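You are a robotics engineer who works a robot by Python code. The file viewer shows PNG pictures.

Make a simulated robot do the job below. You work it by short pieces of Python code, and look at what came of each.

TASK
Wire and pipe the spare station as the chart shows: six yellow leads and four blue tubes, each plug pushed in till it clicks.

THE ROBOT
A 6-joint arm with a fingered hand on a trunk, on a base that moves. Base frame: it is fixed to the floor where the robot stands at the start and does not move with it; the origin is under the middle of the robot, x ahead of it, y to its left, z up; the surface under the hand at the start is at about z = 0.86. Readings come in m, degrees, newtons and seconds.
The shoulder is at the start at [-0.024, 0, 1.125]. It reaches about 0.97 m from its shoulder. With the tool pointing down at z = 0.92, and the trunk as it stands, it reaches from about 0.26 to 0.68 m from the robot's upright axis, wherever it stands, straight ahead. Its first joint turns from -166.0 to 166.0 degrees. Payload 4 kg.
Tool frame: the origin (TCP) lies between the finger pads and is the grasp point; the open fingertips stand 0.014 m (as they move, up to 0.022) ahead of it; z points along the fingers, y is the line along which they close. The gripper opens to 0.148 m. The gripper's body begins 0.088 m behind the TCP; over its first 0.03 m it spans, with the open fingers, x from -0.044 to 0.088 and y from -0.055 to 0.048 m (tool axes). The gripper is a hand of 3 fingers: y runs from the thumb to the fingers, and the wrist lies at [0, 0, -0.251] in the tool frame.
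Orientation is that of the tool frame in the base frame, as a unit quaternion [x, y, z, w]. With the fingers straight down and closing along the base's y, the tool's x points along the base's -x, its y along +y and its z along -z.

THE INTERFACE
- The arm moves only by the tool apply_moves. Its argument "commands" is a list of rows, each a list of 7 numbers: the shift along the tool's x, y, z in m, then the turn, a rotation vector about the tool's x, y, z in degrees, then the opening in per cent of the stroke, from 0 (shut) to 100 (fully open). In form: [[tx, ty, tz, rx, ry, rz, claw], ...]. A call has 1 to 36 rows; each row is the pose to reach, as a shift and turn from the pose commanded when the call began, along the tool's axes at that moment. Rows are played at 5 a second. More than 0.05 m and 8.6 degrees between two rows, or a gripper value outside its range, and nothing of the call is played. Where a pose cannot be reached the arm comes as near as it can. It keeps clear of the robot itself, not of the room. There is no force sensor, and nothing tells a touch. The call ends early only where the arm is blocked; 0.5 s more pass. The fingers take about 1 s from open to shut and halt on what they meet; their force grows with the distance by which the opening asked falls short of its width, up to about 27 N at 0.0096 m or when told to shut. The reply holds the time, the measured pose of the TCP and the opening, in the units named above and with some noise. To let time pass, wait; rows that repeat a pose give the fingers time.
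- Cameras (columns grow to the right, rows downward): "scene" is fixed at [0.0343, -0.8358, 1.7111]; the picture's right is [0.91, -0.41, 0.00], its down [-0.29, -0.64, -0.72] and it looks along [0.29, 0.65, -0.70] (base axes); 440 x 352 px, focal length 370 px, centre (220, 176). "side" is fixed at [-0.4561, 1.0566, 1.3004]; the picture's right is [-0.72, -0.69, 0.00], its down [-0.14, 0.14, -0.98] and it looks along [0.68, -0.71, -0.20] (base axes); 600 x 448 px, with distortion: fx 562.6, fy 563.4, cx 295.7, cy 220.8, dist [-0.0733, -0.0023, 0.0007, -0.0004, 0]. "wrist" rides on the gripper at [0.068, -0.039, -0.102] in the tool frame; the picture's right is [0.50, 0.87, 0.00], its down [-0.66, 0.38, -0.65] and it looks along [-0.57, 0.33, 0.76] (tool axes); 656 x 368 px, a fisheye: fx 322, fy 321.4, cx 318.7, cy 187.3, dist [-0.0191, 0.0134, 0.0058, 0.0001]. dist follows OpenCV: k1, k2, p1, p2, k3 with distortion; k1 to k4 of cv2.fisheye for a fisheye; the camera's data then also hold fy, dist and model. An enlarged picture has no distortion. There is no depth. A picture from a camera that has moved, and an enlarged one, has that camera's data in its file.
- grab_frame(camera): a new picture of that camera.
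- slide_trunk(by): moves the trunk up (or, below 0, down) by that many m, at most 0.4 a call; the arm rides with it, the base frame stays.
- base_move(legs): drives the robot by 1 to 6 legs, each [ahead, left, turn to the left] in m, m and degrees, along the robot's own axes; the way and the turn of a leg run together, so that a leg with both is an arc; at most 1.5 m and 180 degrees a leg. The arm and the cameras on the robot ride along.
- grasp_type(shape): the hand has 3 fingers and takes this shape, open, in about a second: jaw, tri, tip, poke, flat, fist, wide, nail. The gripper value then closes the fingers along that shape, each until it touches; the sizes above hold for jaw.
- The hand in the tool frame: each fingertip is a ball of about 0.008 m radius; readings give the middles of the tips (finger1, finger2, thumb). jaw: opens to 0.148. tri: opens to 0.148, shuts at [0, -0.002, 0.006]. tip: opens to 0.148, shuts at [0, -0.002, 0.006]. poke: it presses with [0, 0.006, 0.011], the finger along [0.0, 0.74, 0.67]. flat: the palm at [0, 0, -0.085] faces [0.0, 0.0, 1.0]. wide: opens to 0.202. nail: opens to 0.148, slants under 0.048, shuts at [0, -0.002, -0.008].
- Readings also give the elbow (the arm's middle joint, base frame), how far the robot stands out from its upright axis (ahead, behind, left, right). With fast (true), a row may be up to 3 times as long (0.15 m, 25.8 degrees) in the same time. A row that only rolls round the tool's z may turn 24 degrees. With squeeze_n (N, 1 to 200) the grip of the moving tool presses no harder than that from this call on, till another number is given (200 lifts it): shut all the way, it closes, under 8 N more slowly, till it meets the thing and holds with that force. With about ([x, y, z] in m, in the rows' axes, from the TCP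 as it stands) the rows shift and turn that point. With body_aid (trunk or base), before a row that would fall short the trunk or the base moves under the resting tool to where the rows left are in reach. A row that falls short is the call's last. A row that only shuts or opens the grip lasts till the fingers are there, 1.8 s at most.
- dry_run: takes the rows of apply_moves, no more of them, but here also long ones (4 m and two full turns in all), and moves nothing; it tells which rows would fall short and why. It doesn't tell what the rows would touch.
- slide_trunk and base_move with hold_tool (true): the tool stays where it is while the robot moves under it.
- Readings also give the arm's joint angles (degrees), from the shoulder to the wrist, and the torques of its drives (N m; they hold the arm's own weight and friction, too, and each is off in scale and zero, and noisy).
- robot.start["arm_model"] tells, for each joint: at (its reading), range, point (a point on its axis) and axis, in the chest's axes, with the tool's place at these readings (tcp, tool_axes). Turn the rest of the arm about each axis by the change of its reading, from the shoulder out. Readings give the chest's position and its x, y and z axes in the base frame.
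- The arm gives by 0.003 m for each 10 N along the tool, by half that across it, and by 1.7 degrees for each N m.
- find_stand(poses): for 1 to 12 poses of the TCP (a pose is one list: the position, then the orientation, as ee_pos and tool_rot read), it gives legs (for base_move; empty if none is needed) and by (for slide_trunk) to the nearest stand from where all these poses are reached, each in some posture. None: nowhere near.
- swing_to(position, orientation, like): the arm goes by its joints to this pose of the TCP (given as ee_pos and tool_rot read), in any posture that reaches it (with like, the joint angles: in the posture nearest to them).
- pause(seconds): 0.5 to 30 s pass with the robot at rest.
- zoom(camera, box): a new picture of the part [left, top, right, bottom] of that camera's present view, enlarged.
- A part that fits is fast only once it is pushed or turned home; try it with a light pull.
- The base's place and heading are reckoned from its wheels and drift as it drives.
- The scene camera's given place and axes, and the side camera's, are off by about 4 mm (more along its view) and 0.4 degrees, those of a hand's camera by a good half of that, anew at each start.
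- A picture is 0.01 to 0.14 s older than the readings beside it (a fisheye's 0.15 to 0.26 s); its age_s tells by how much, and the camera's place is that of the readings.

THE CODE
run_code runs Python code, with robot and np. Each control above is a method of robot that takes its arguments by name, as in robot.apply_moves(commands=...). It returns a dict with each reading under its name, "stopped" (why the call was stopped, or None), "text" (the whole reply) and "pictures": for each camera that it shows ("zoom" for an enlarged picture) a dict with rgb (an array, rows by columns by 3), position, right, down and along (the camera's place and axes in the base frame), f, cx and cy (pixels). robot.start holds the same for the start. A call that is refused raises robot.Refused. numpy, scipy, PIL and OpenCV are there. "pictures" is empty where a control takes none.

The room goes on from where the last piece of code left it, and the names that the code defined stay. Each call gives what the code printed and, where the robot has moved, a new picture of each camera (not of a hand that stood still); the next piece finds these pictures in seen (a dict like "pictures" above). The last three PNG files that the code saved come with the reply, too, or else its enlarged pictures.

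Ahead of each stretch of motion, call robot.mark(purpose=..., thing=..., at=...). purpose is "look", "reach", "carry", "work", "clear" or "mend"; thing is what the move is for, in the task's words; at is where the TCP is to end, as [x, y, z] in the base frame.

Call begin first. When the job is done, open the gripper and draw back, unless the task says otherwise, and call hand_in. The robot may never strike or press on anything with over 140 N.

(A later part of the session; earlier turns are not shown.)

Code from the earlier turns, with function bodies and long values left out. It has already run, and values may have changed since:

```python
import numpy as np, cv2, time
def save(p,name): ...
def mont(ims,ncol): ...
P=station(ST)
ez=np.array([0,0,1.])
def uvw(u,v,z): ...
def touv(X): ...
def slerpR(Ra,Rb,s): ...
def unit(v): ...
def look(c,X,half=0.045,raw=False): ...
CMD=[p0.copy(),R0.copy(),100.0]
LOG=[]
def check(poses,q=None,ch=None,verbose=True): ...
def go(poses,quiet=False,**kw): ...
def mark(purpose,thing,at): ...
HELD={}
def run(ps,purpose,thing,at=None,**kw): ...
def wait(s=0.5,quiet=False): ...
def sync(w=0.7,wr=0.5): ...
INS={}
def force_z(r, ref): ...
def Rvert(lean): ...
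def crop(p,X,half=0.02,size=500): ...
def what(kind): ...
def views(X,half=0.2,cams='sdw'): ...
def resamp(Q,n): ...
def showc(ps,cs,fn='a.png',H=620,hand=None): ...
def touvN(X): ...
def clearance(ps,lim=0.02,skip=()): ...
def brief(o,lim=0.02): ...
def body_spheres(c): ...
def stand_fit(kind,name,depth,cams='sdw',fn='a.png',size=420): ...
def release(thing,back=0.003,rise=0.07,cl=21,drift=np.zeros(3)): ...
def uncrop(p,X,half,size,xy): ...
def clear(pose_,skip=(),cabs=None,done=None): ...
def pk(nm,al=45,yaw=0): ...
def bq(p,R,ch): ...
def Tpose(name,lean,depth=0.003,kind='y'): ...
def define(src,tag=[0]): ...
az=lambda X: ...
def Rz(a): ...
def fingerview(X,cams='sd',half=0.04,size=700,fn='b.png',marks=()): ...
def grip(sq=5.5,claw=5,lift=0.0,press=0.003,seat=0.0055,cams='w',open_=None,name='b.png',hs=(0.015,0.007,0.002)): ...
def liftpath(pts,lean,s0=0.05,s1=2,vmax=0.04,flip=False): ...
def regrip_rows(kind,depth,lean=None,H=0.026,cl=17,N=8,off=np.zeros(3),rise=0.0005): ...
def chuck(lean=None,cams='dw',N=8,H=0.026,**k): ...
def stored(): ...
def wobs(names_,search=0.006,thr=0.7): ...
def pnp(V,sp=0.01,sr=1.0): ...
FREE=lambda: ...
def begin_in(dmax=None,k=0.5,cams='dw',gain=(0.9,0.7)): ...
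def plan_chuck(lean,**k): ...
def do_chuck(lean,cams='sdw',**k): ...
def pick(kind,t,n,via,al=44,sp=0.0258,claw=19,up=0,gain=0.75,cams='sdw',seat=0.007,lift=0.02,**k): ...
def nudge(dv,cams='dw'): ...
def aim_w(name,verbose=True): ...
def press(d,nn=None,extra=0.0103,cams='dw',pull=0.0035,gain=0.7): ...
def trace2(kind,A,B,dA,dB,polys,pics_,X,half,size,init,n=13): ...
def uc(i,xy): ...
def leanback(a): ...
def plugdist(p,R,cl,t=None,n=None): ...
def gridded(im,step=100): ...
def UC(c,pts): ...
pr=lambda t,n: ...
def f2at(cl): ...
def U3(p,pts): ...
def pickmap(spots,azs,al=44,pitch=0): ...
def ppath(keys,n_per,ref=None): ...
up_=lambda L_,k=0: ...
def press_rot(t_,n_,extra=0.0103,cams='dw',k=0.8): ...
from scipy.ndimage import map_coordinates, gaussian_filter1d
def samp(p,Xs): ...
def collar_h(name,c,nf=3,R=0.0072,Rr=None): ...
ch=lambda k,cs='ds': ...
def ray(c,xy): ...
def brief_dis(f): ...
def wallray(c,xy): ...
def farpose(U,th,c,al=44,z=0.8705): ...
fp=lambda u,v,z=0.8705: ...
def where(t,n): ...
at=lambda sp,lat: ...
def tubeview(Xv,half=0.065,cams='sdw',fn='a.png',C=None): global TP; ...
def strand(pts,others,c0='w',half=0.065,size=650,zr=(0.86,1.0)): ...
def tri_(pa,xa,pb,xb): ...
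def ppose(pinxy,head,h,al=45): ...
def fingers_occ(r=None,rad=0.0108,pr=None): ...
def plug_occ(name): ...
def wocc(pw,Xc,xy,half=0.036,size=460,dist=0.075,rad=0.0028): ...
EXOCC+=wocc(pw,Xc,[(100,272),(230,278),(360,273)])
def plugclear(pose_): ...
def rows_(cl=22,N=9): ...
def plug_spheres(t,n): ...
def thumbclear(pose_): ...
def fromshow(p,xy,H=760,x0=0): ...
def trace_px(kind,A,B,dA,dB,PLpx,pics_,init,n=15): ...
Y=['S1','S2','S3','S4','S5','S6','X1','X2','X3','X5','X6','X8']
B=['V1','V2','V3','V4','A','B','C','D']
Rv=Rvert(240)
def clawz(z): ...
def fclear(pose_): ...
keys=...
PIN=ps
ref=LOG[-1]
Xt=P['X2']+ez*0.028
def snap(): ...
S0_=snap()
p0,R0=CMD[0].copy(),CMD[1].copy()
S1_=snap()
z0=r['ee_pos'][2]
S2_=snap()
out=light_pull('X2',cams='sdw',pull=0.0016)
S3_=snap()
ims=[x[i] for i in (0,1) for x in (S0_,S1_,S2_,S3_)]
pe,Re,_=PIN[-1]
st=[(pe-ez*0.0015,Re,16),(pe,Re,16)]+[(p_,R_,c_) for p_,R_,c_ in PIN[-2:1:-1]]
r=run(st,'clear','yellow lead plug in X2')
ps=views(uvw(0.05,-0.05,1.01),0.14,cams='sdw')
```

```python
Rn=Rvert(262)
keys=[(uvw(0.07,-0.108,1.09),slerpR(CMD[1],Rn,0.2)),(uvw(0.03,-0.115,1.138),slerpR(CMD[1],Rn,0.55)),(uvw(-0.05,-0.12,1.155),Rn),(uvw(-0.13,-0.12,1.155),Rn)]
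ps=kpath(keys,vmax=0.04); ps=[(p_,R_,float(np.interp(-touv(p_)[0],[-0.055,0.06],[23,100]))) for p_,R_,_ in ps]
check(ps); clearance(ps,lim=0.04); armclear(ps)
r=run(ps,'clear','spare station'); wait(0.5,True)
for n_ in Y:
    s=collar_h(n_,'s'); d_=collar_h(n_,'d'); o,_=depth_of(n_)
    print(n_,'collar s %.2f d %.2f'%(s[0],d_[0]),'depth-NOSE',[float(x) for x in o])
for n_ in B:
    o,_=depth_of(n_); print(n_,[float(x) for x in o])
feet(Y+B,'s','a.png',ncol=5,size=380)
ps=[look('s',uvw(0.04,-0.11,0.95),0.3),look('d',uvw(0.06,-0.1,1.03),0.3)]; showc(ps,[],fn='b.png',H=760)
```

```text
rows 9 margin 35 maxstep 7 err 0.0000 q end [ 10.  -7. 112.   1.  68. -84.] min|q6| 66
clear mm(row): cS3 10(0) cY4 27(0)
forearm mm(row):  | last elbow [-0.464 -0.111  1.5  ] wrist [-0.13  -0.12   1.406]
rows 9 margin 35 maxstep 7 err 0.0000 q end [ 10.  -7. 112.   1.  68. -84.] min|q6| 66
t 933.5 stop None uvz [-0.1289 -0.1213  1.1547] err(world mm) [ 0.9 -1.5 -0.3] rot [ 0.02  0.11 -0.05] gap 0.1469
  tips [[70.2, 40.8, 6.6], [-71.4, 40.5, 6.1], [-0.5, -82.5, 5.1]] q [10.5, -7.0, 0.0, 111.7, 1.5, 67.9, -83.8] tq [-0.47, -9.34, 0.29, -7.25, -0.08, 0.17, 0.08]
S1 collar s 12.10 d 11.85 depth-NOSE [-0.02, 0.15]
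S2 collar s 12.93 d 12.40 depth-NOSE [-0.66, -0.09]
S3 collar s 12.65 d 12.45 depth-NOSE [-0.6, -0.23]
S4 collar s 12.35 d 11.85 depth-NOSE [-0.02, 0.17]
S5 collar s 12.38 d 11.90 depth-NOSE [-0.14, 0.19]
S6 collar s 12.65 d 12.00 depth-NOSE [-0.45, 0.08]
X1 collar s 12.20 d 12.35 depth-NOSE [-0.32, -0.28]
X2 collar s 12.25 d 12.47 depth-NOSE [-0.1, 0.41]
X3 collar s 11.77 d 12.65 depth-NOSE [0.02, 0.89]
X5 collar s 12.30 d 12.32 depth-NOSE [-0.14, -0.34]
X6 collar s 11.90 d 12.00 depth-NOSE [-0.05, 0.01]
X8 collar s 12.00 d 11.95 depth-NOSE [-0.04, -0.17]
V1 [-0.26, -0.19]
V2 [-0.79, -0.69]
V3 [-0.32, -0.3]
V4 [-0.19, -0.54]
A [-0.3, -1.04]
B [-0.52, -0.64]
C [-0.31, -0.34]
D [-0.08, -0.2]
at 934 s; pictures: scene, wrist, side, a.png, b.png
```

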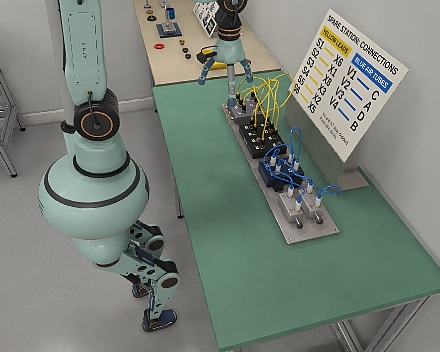

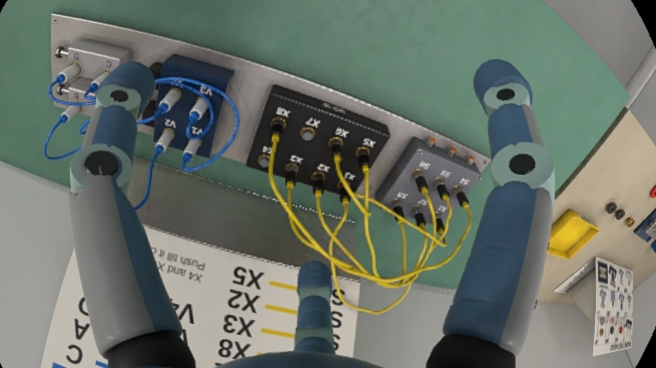

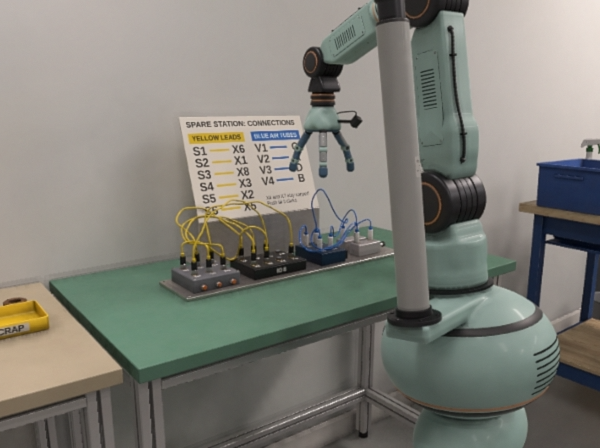

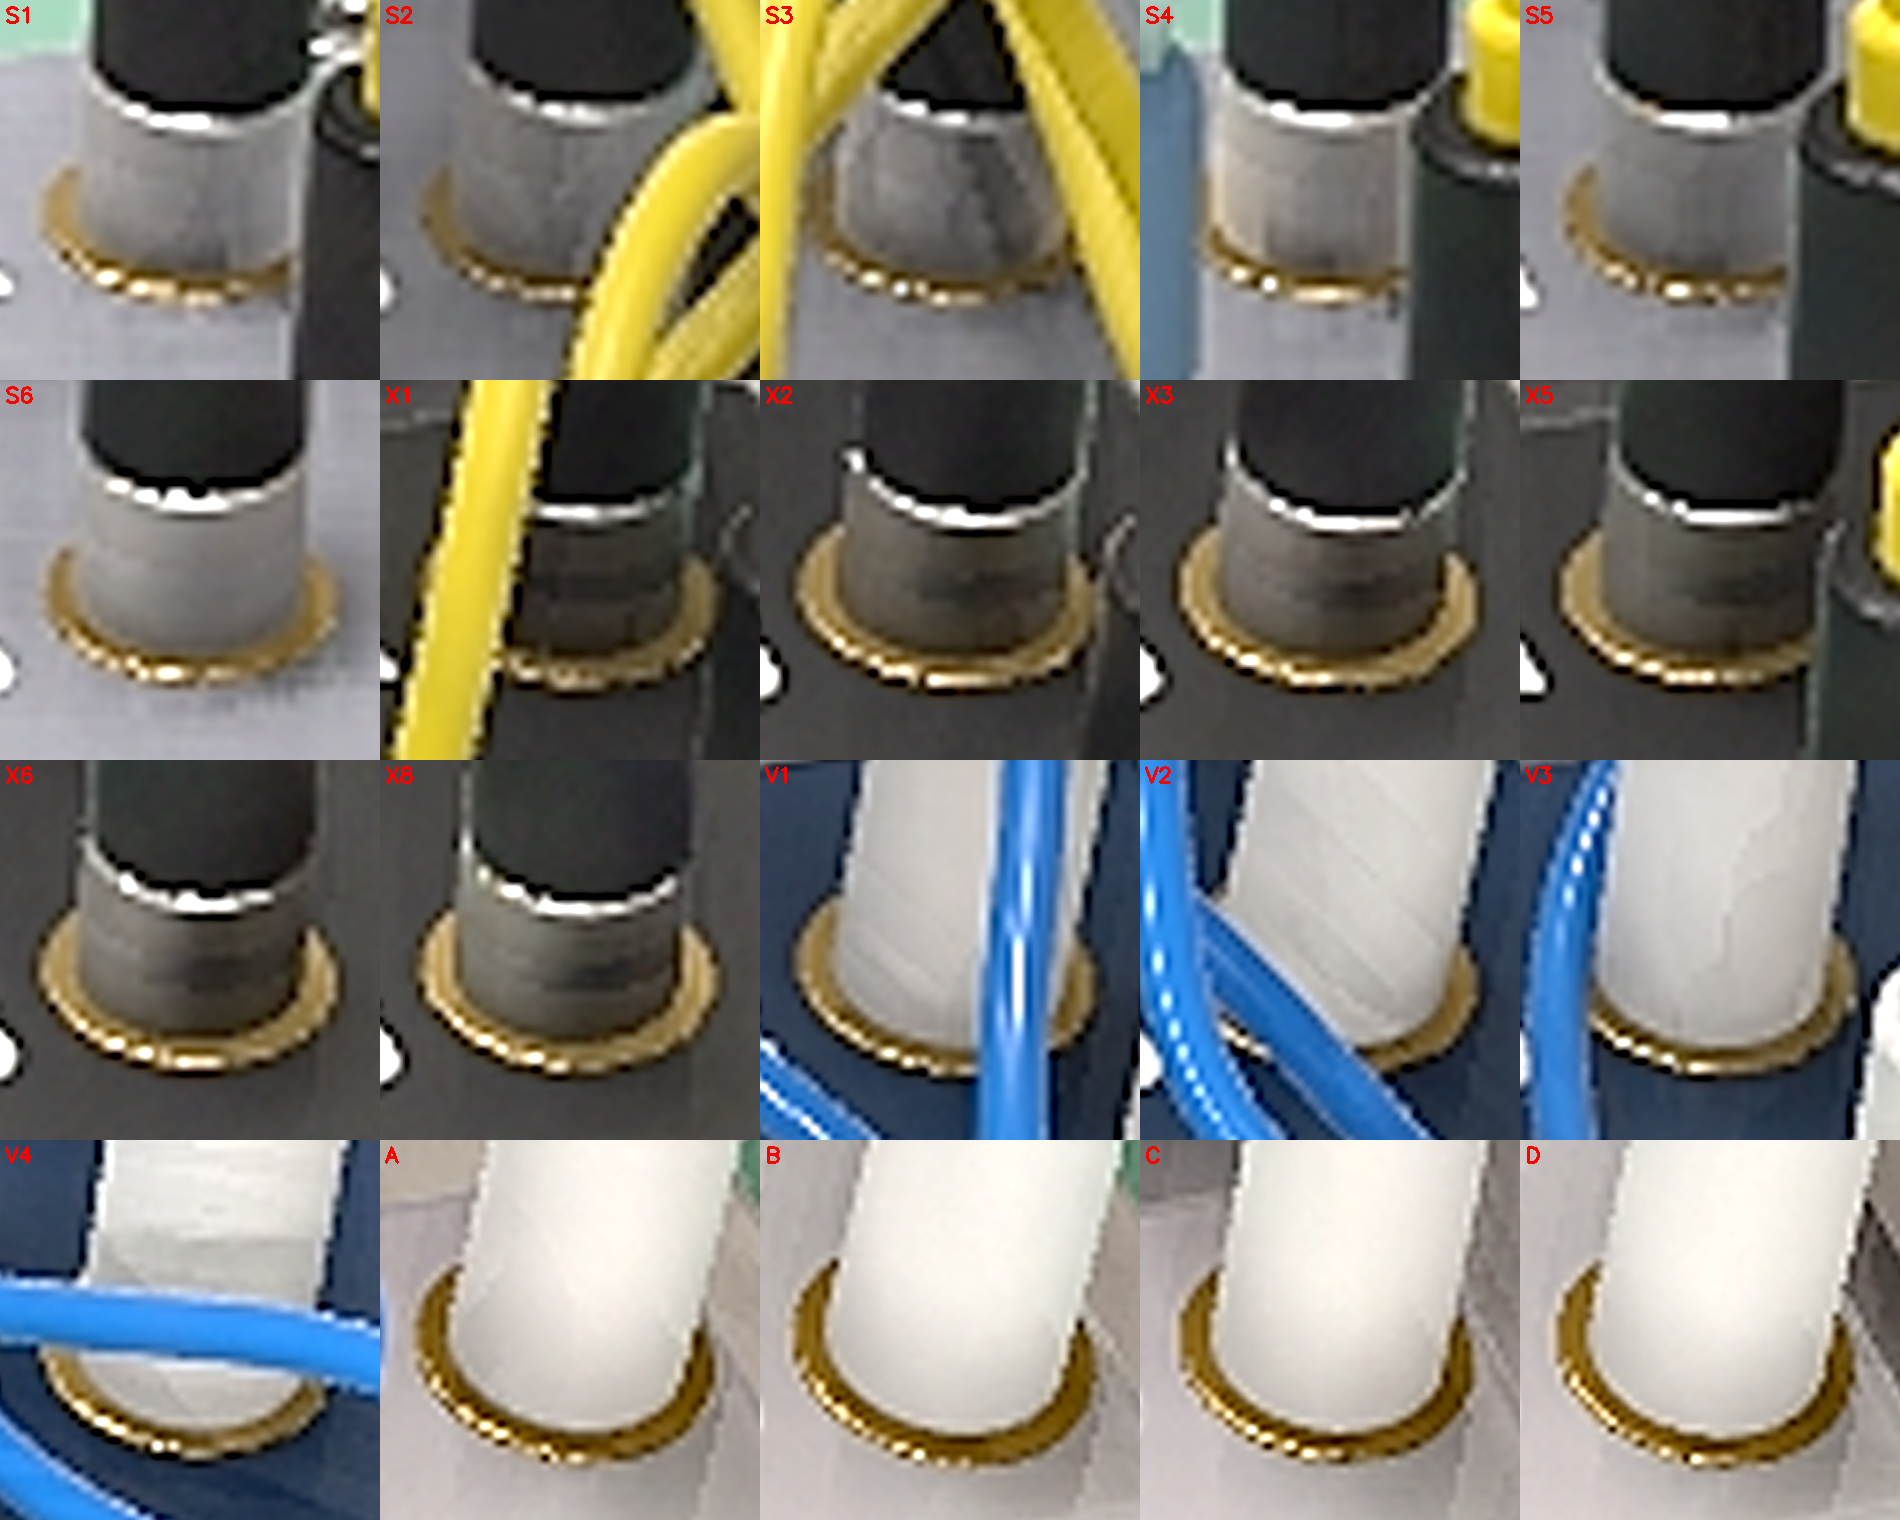

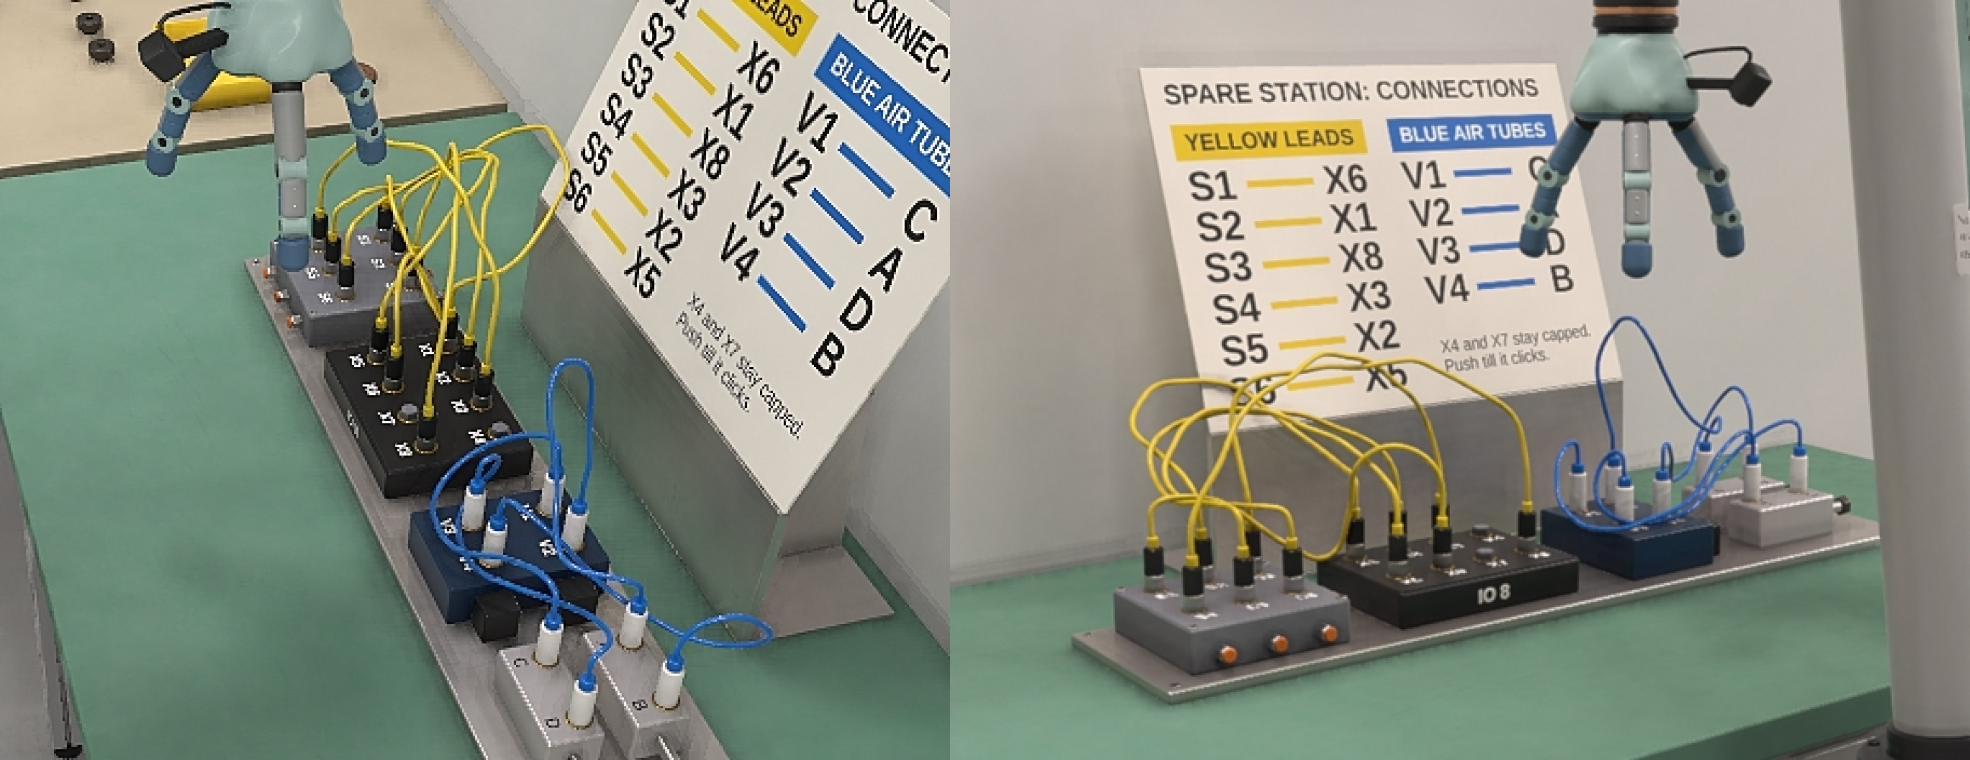

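```python
ims=[]
for c in 'sd':
    for n_ in ('V2','V1'):
        X=P[n_]+ez*0.012; ims.append(crop(look(c,X,0.036),X,0.024,480).copy())
save(mont(ims,4),'a.png')
def top_h(name,c,nf=3):
    # height of the blue collar's lower edge (blue to white) on the side facing the camera
    out=[]
    for _ in range(nf):
        p=look(c,P[name]+ez*0.025,0.02); w=unit((p['position']-P[name])*[1,1,0]); t=np.cross(ez,w); az=np.radians(np.linspace(-40,40,11)); E=np.cos(az)[:,None]*w+np.sin(az)[:,None]*t
        zs=np.linspace(0.025,0.034,181); I=samp(p,P[name]+E[:,None]*0.005+zs[None,:,None]*ez); y=I[...,0]/(I[...,2]+5); g=-gaussian_filter1d(y,4,axis=1,order=1); out.append(np.median(zs[g.argmax(1)]))
    return np.mean(out)*1000
for n_ in B: print(n_,'collar edge s %.2f d %.2f'%(top_h(n_,'s'),top_h(n_,'d')))
ims=[]
for n_ in B:
    X=P[n_]+ez*0.017; im=crop(look('d',X,0.03),X,0.022,480).copy(); cv2.putText(im,n_,(5,22),0,0.7,(255,0,0),2)
    for y in range(40,480,40): cv2.line(im,(150,y),(160,y),(255,0,0),1)
    ims.append(im)
save(mont(ims,4),'b.png')
```

```text
V1 collar edge s 31.80 d 32.30
V2 collar edge s 32.85 d 32.60
V3 collar edge s 31.70 d 32.15
V4 collar edge s 31.50 d 32.38
A collar edge s 31.65 d 32.80
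B collar edge s 32.25 d 32.03
C collar edge s 31.83 d 32.05
D collar edge s 31.35 d 31.95
at 934 s; pictures: a.png, b.png
```

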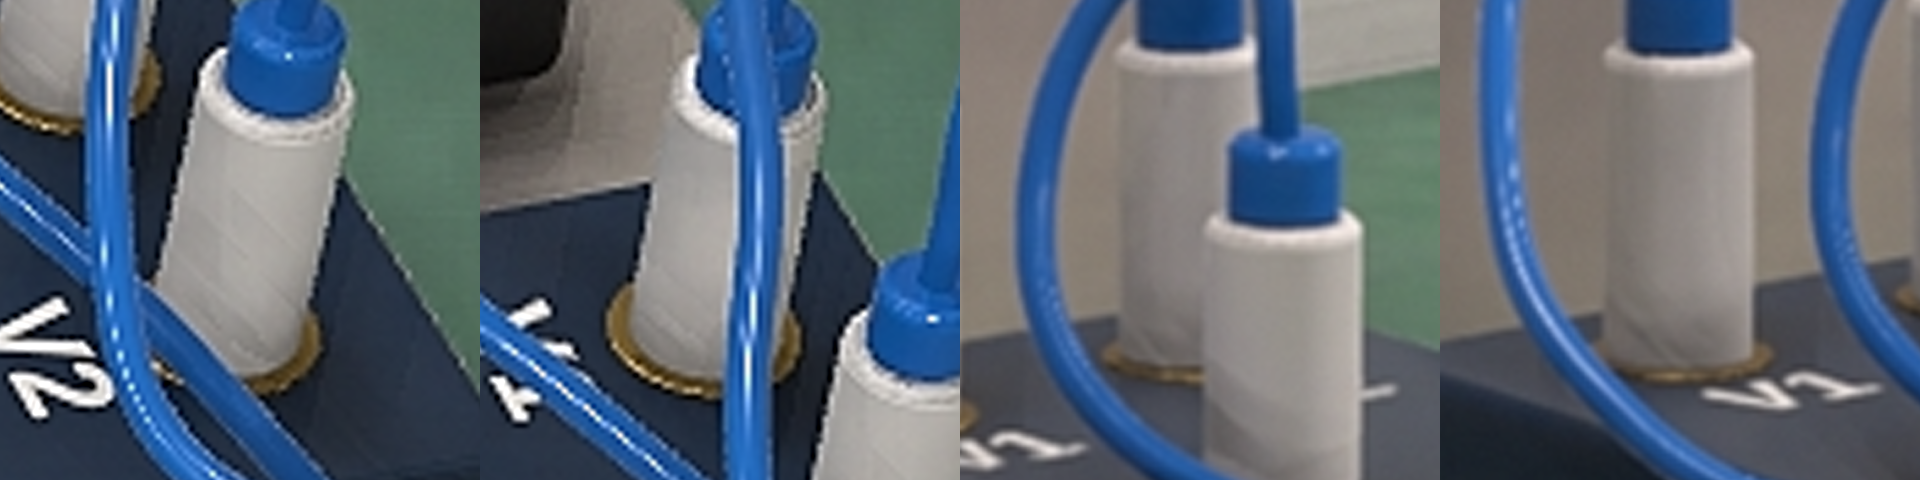

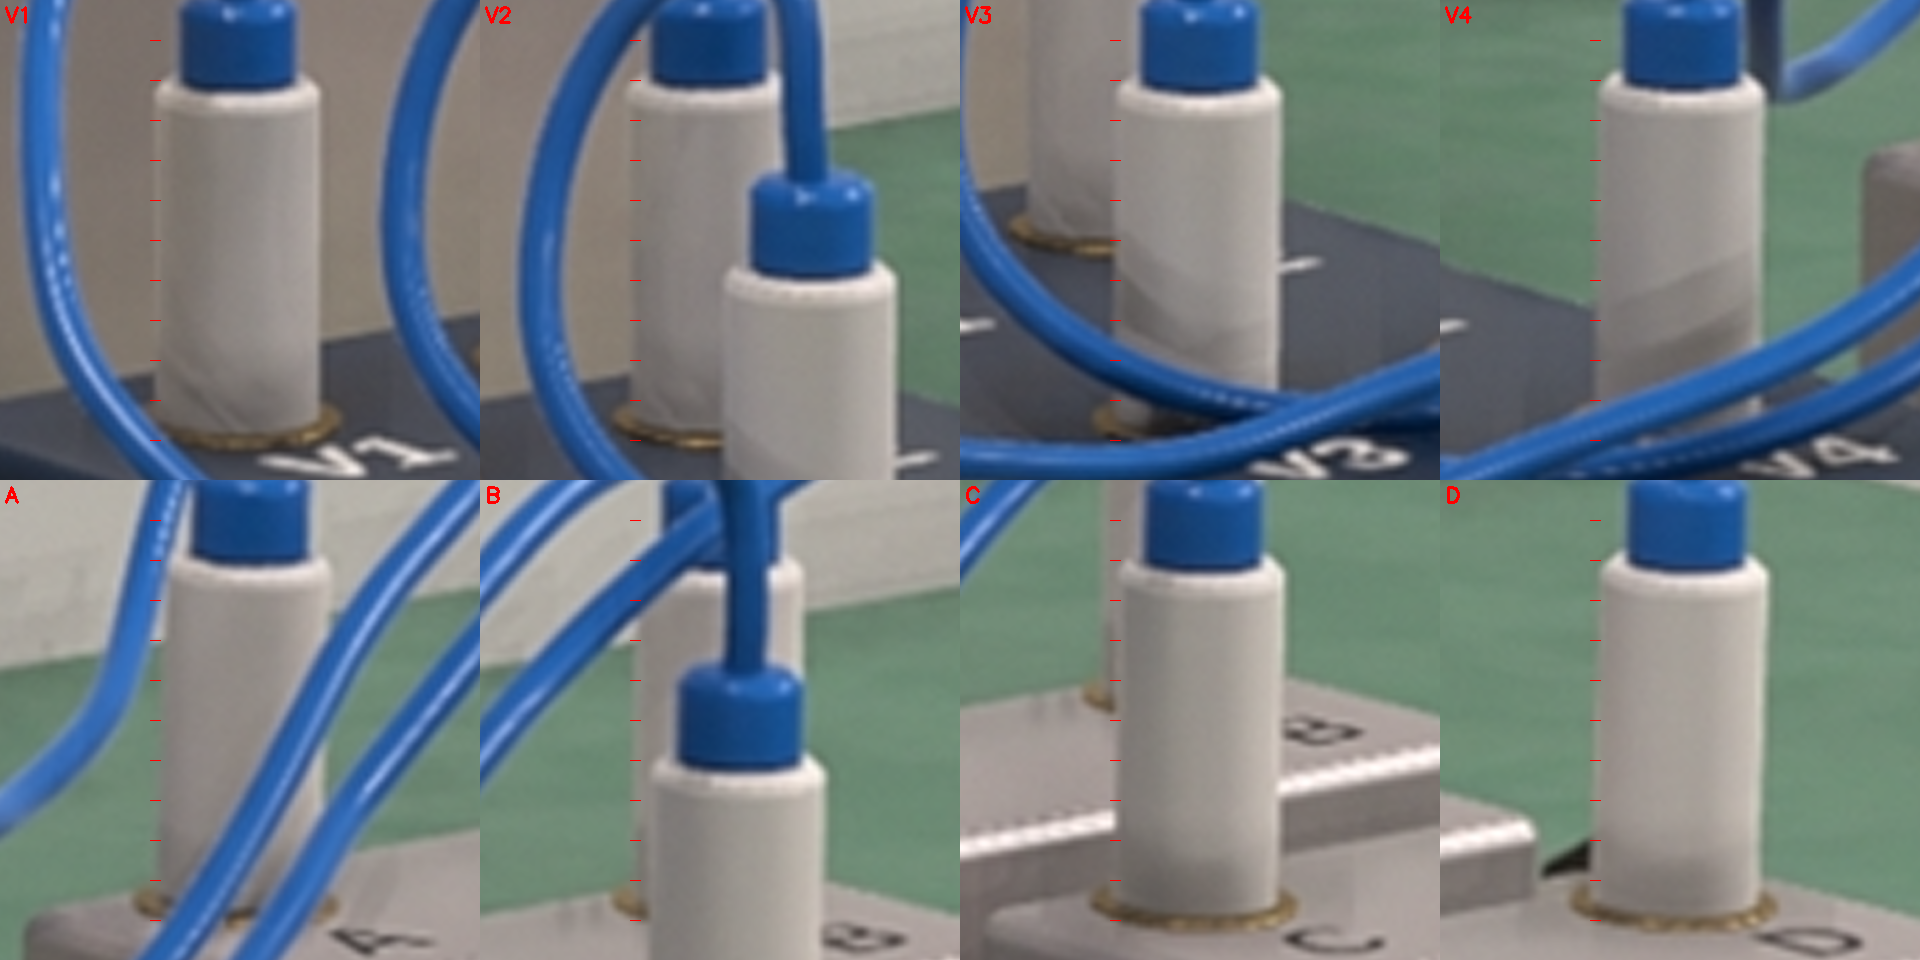

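Request:
hand_in()

```text
Handed in.
```

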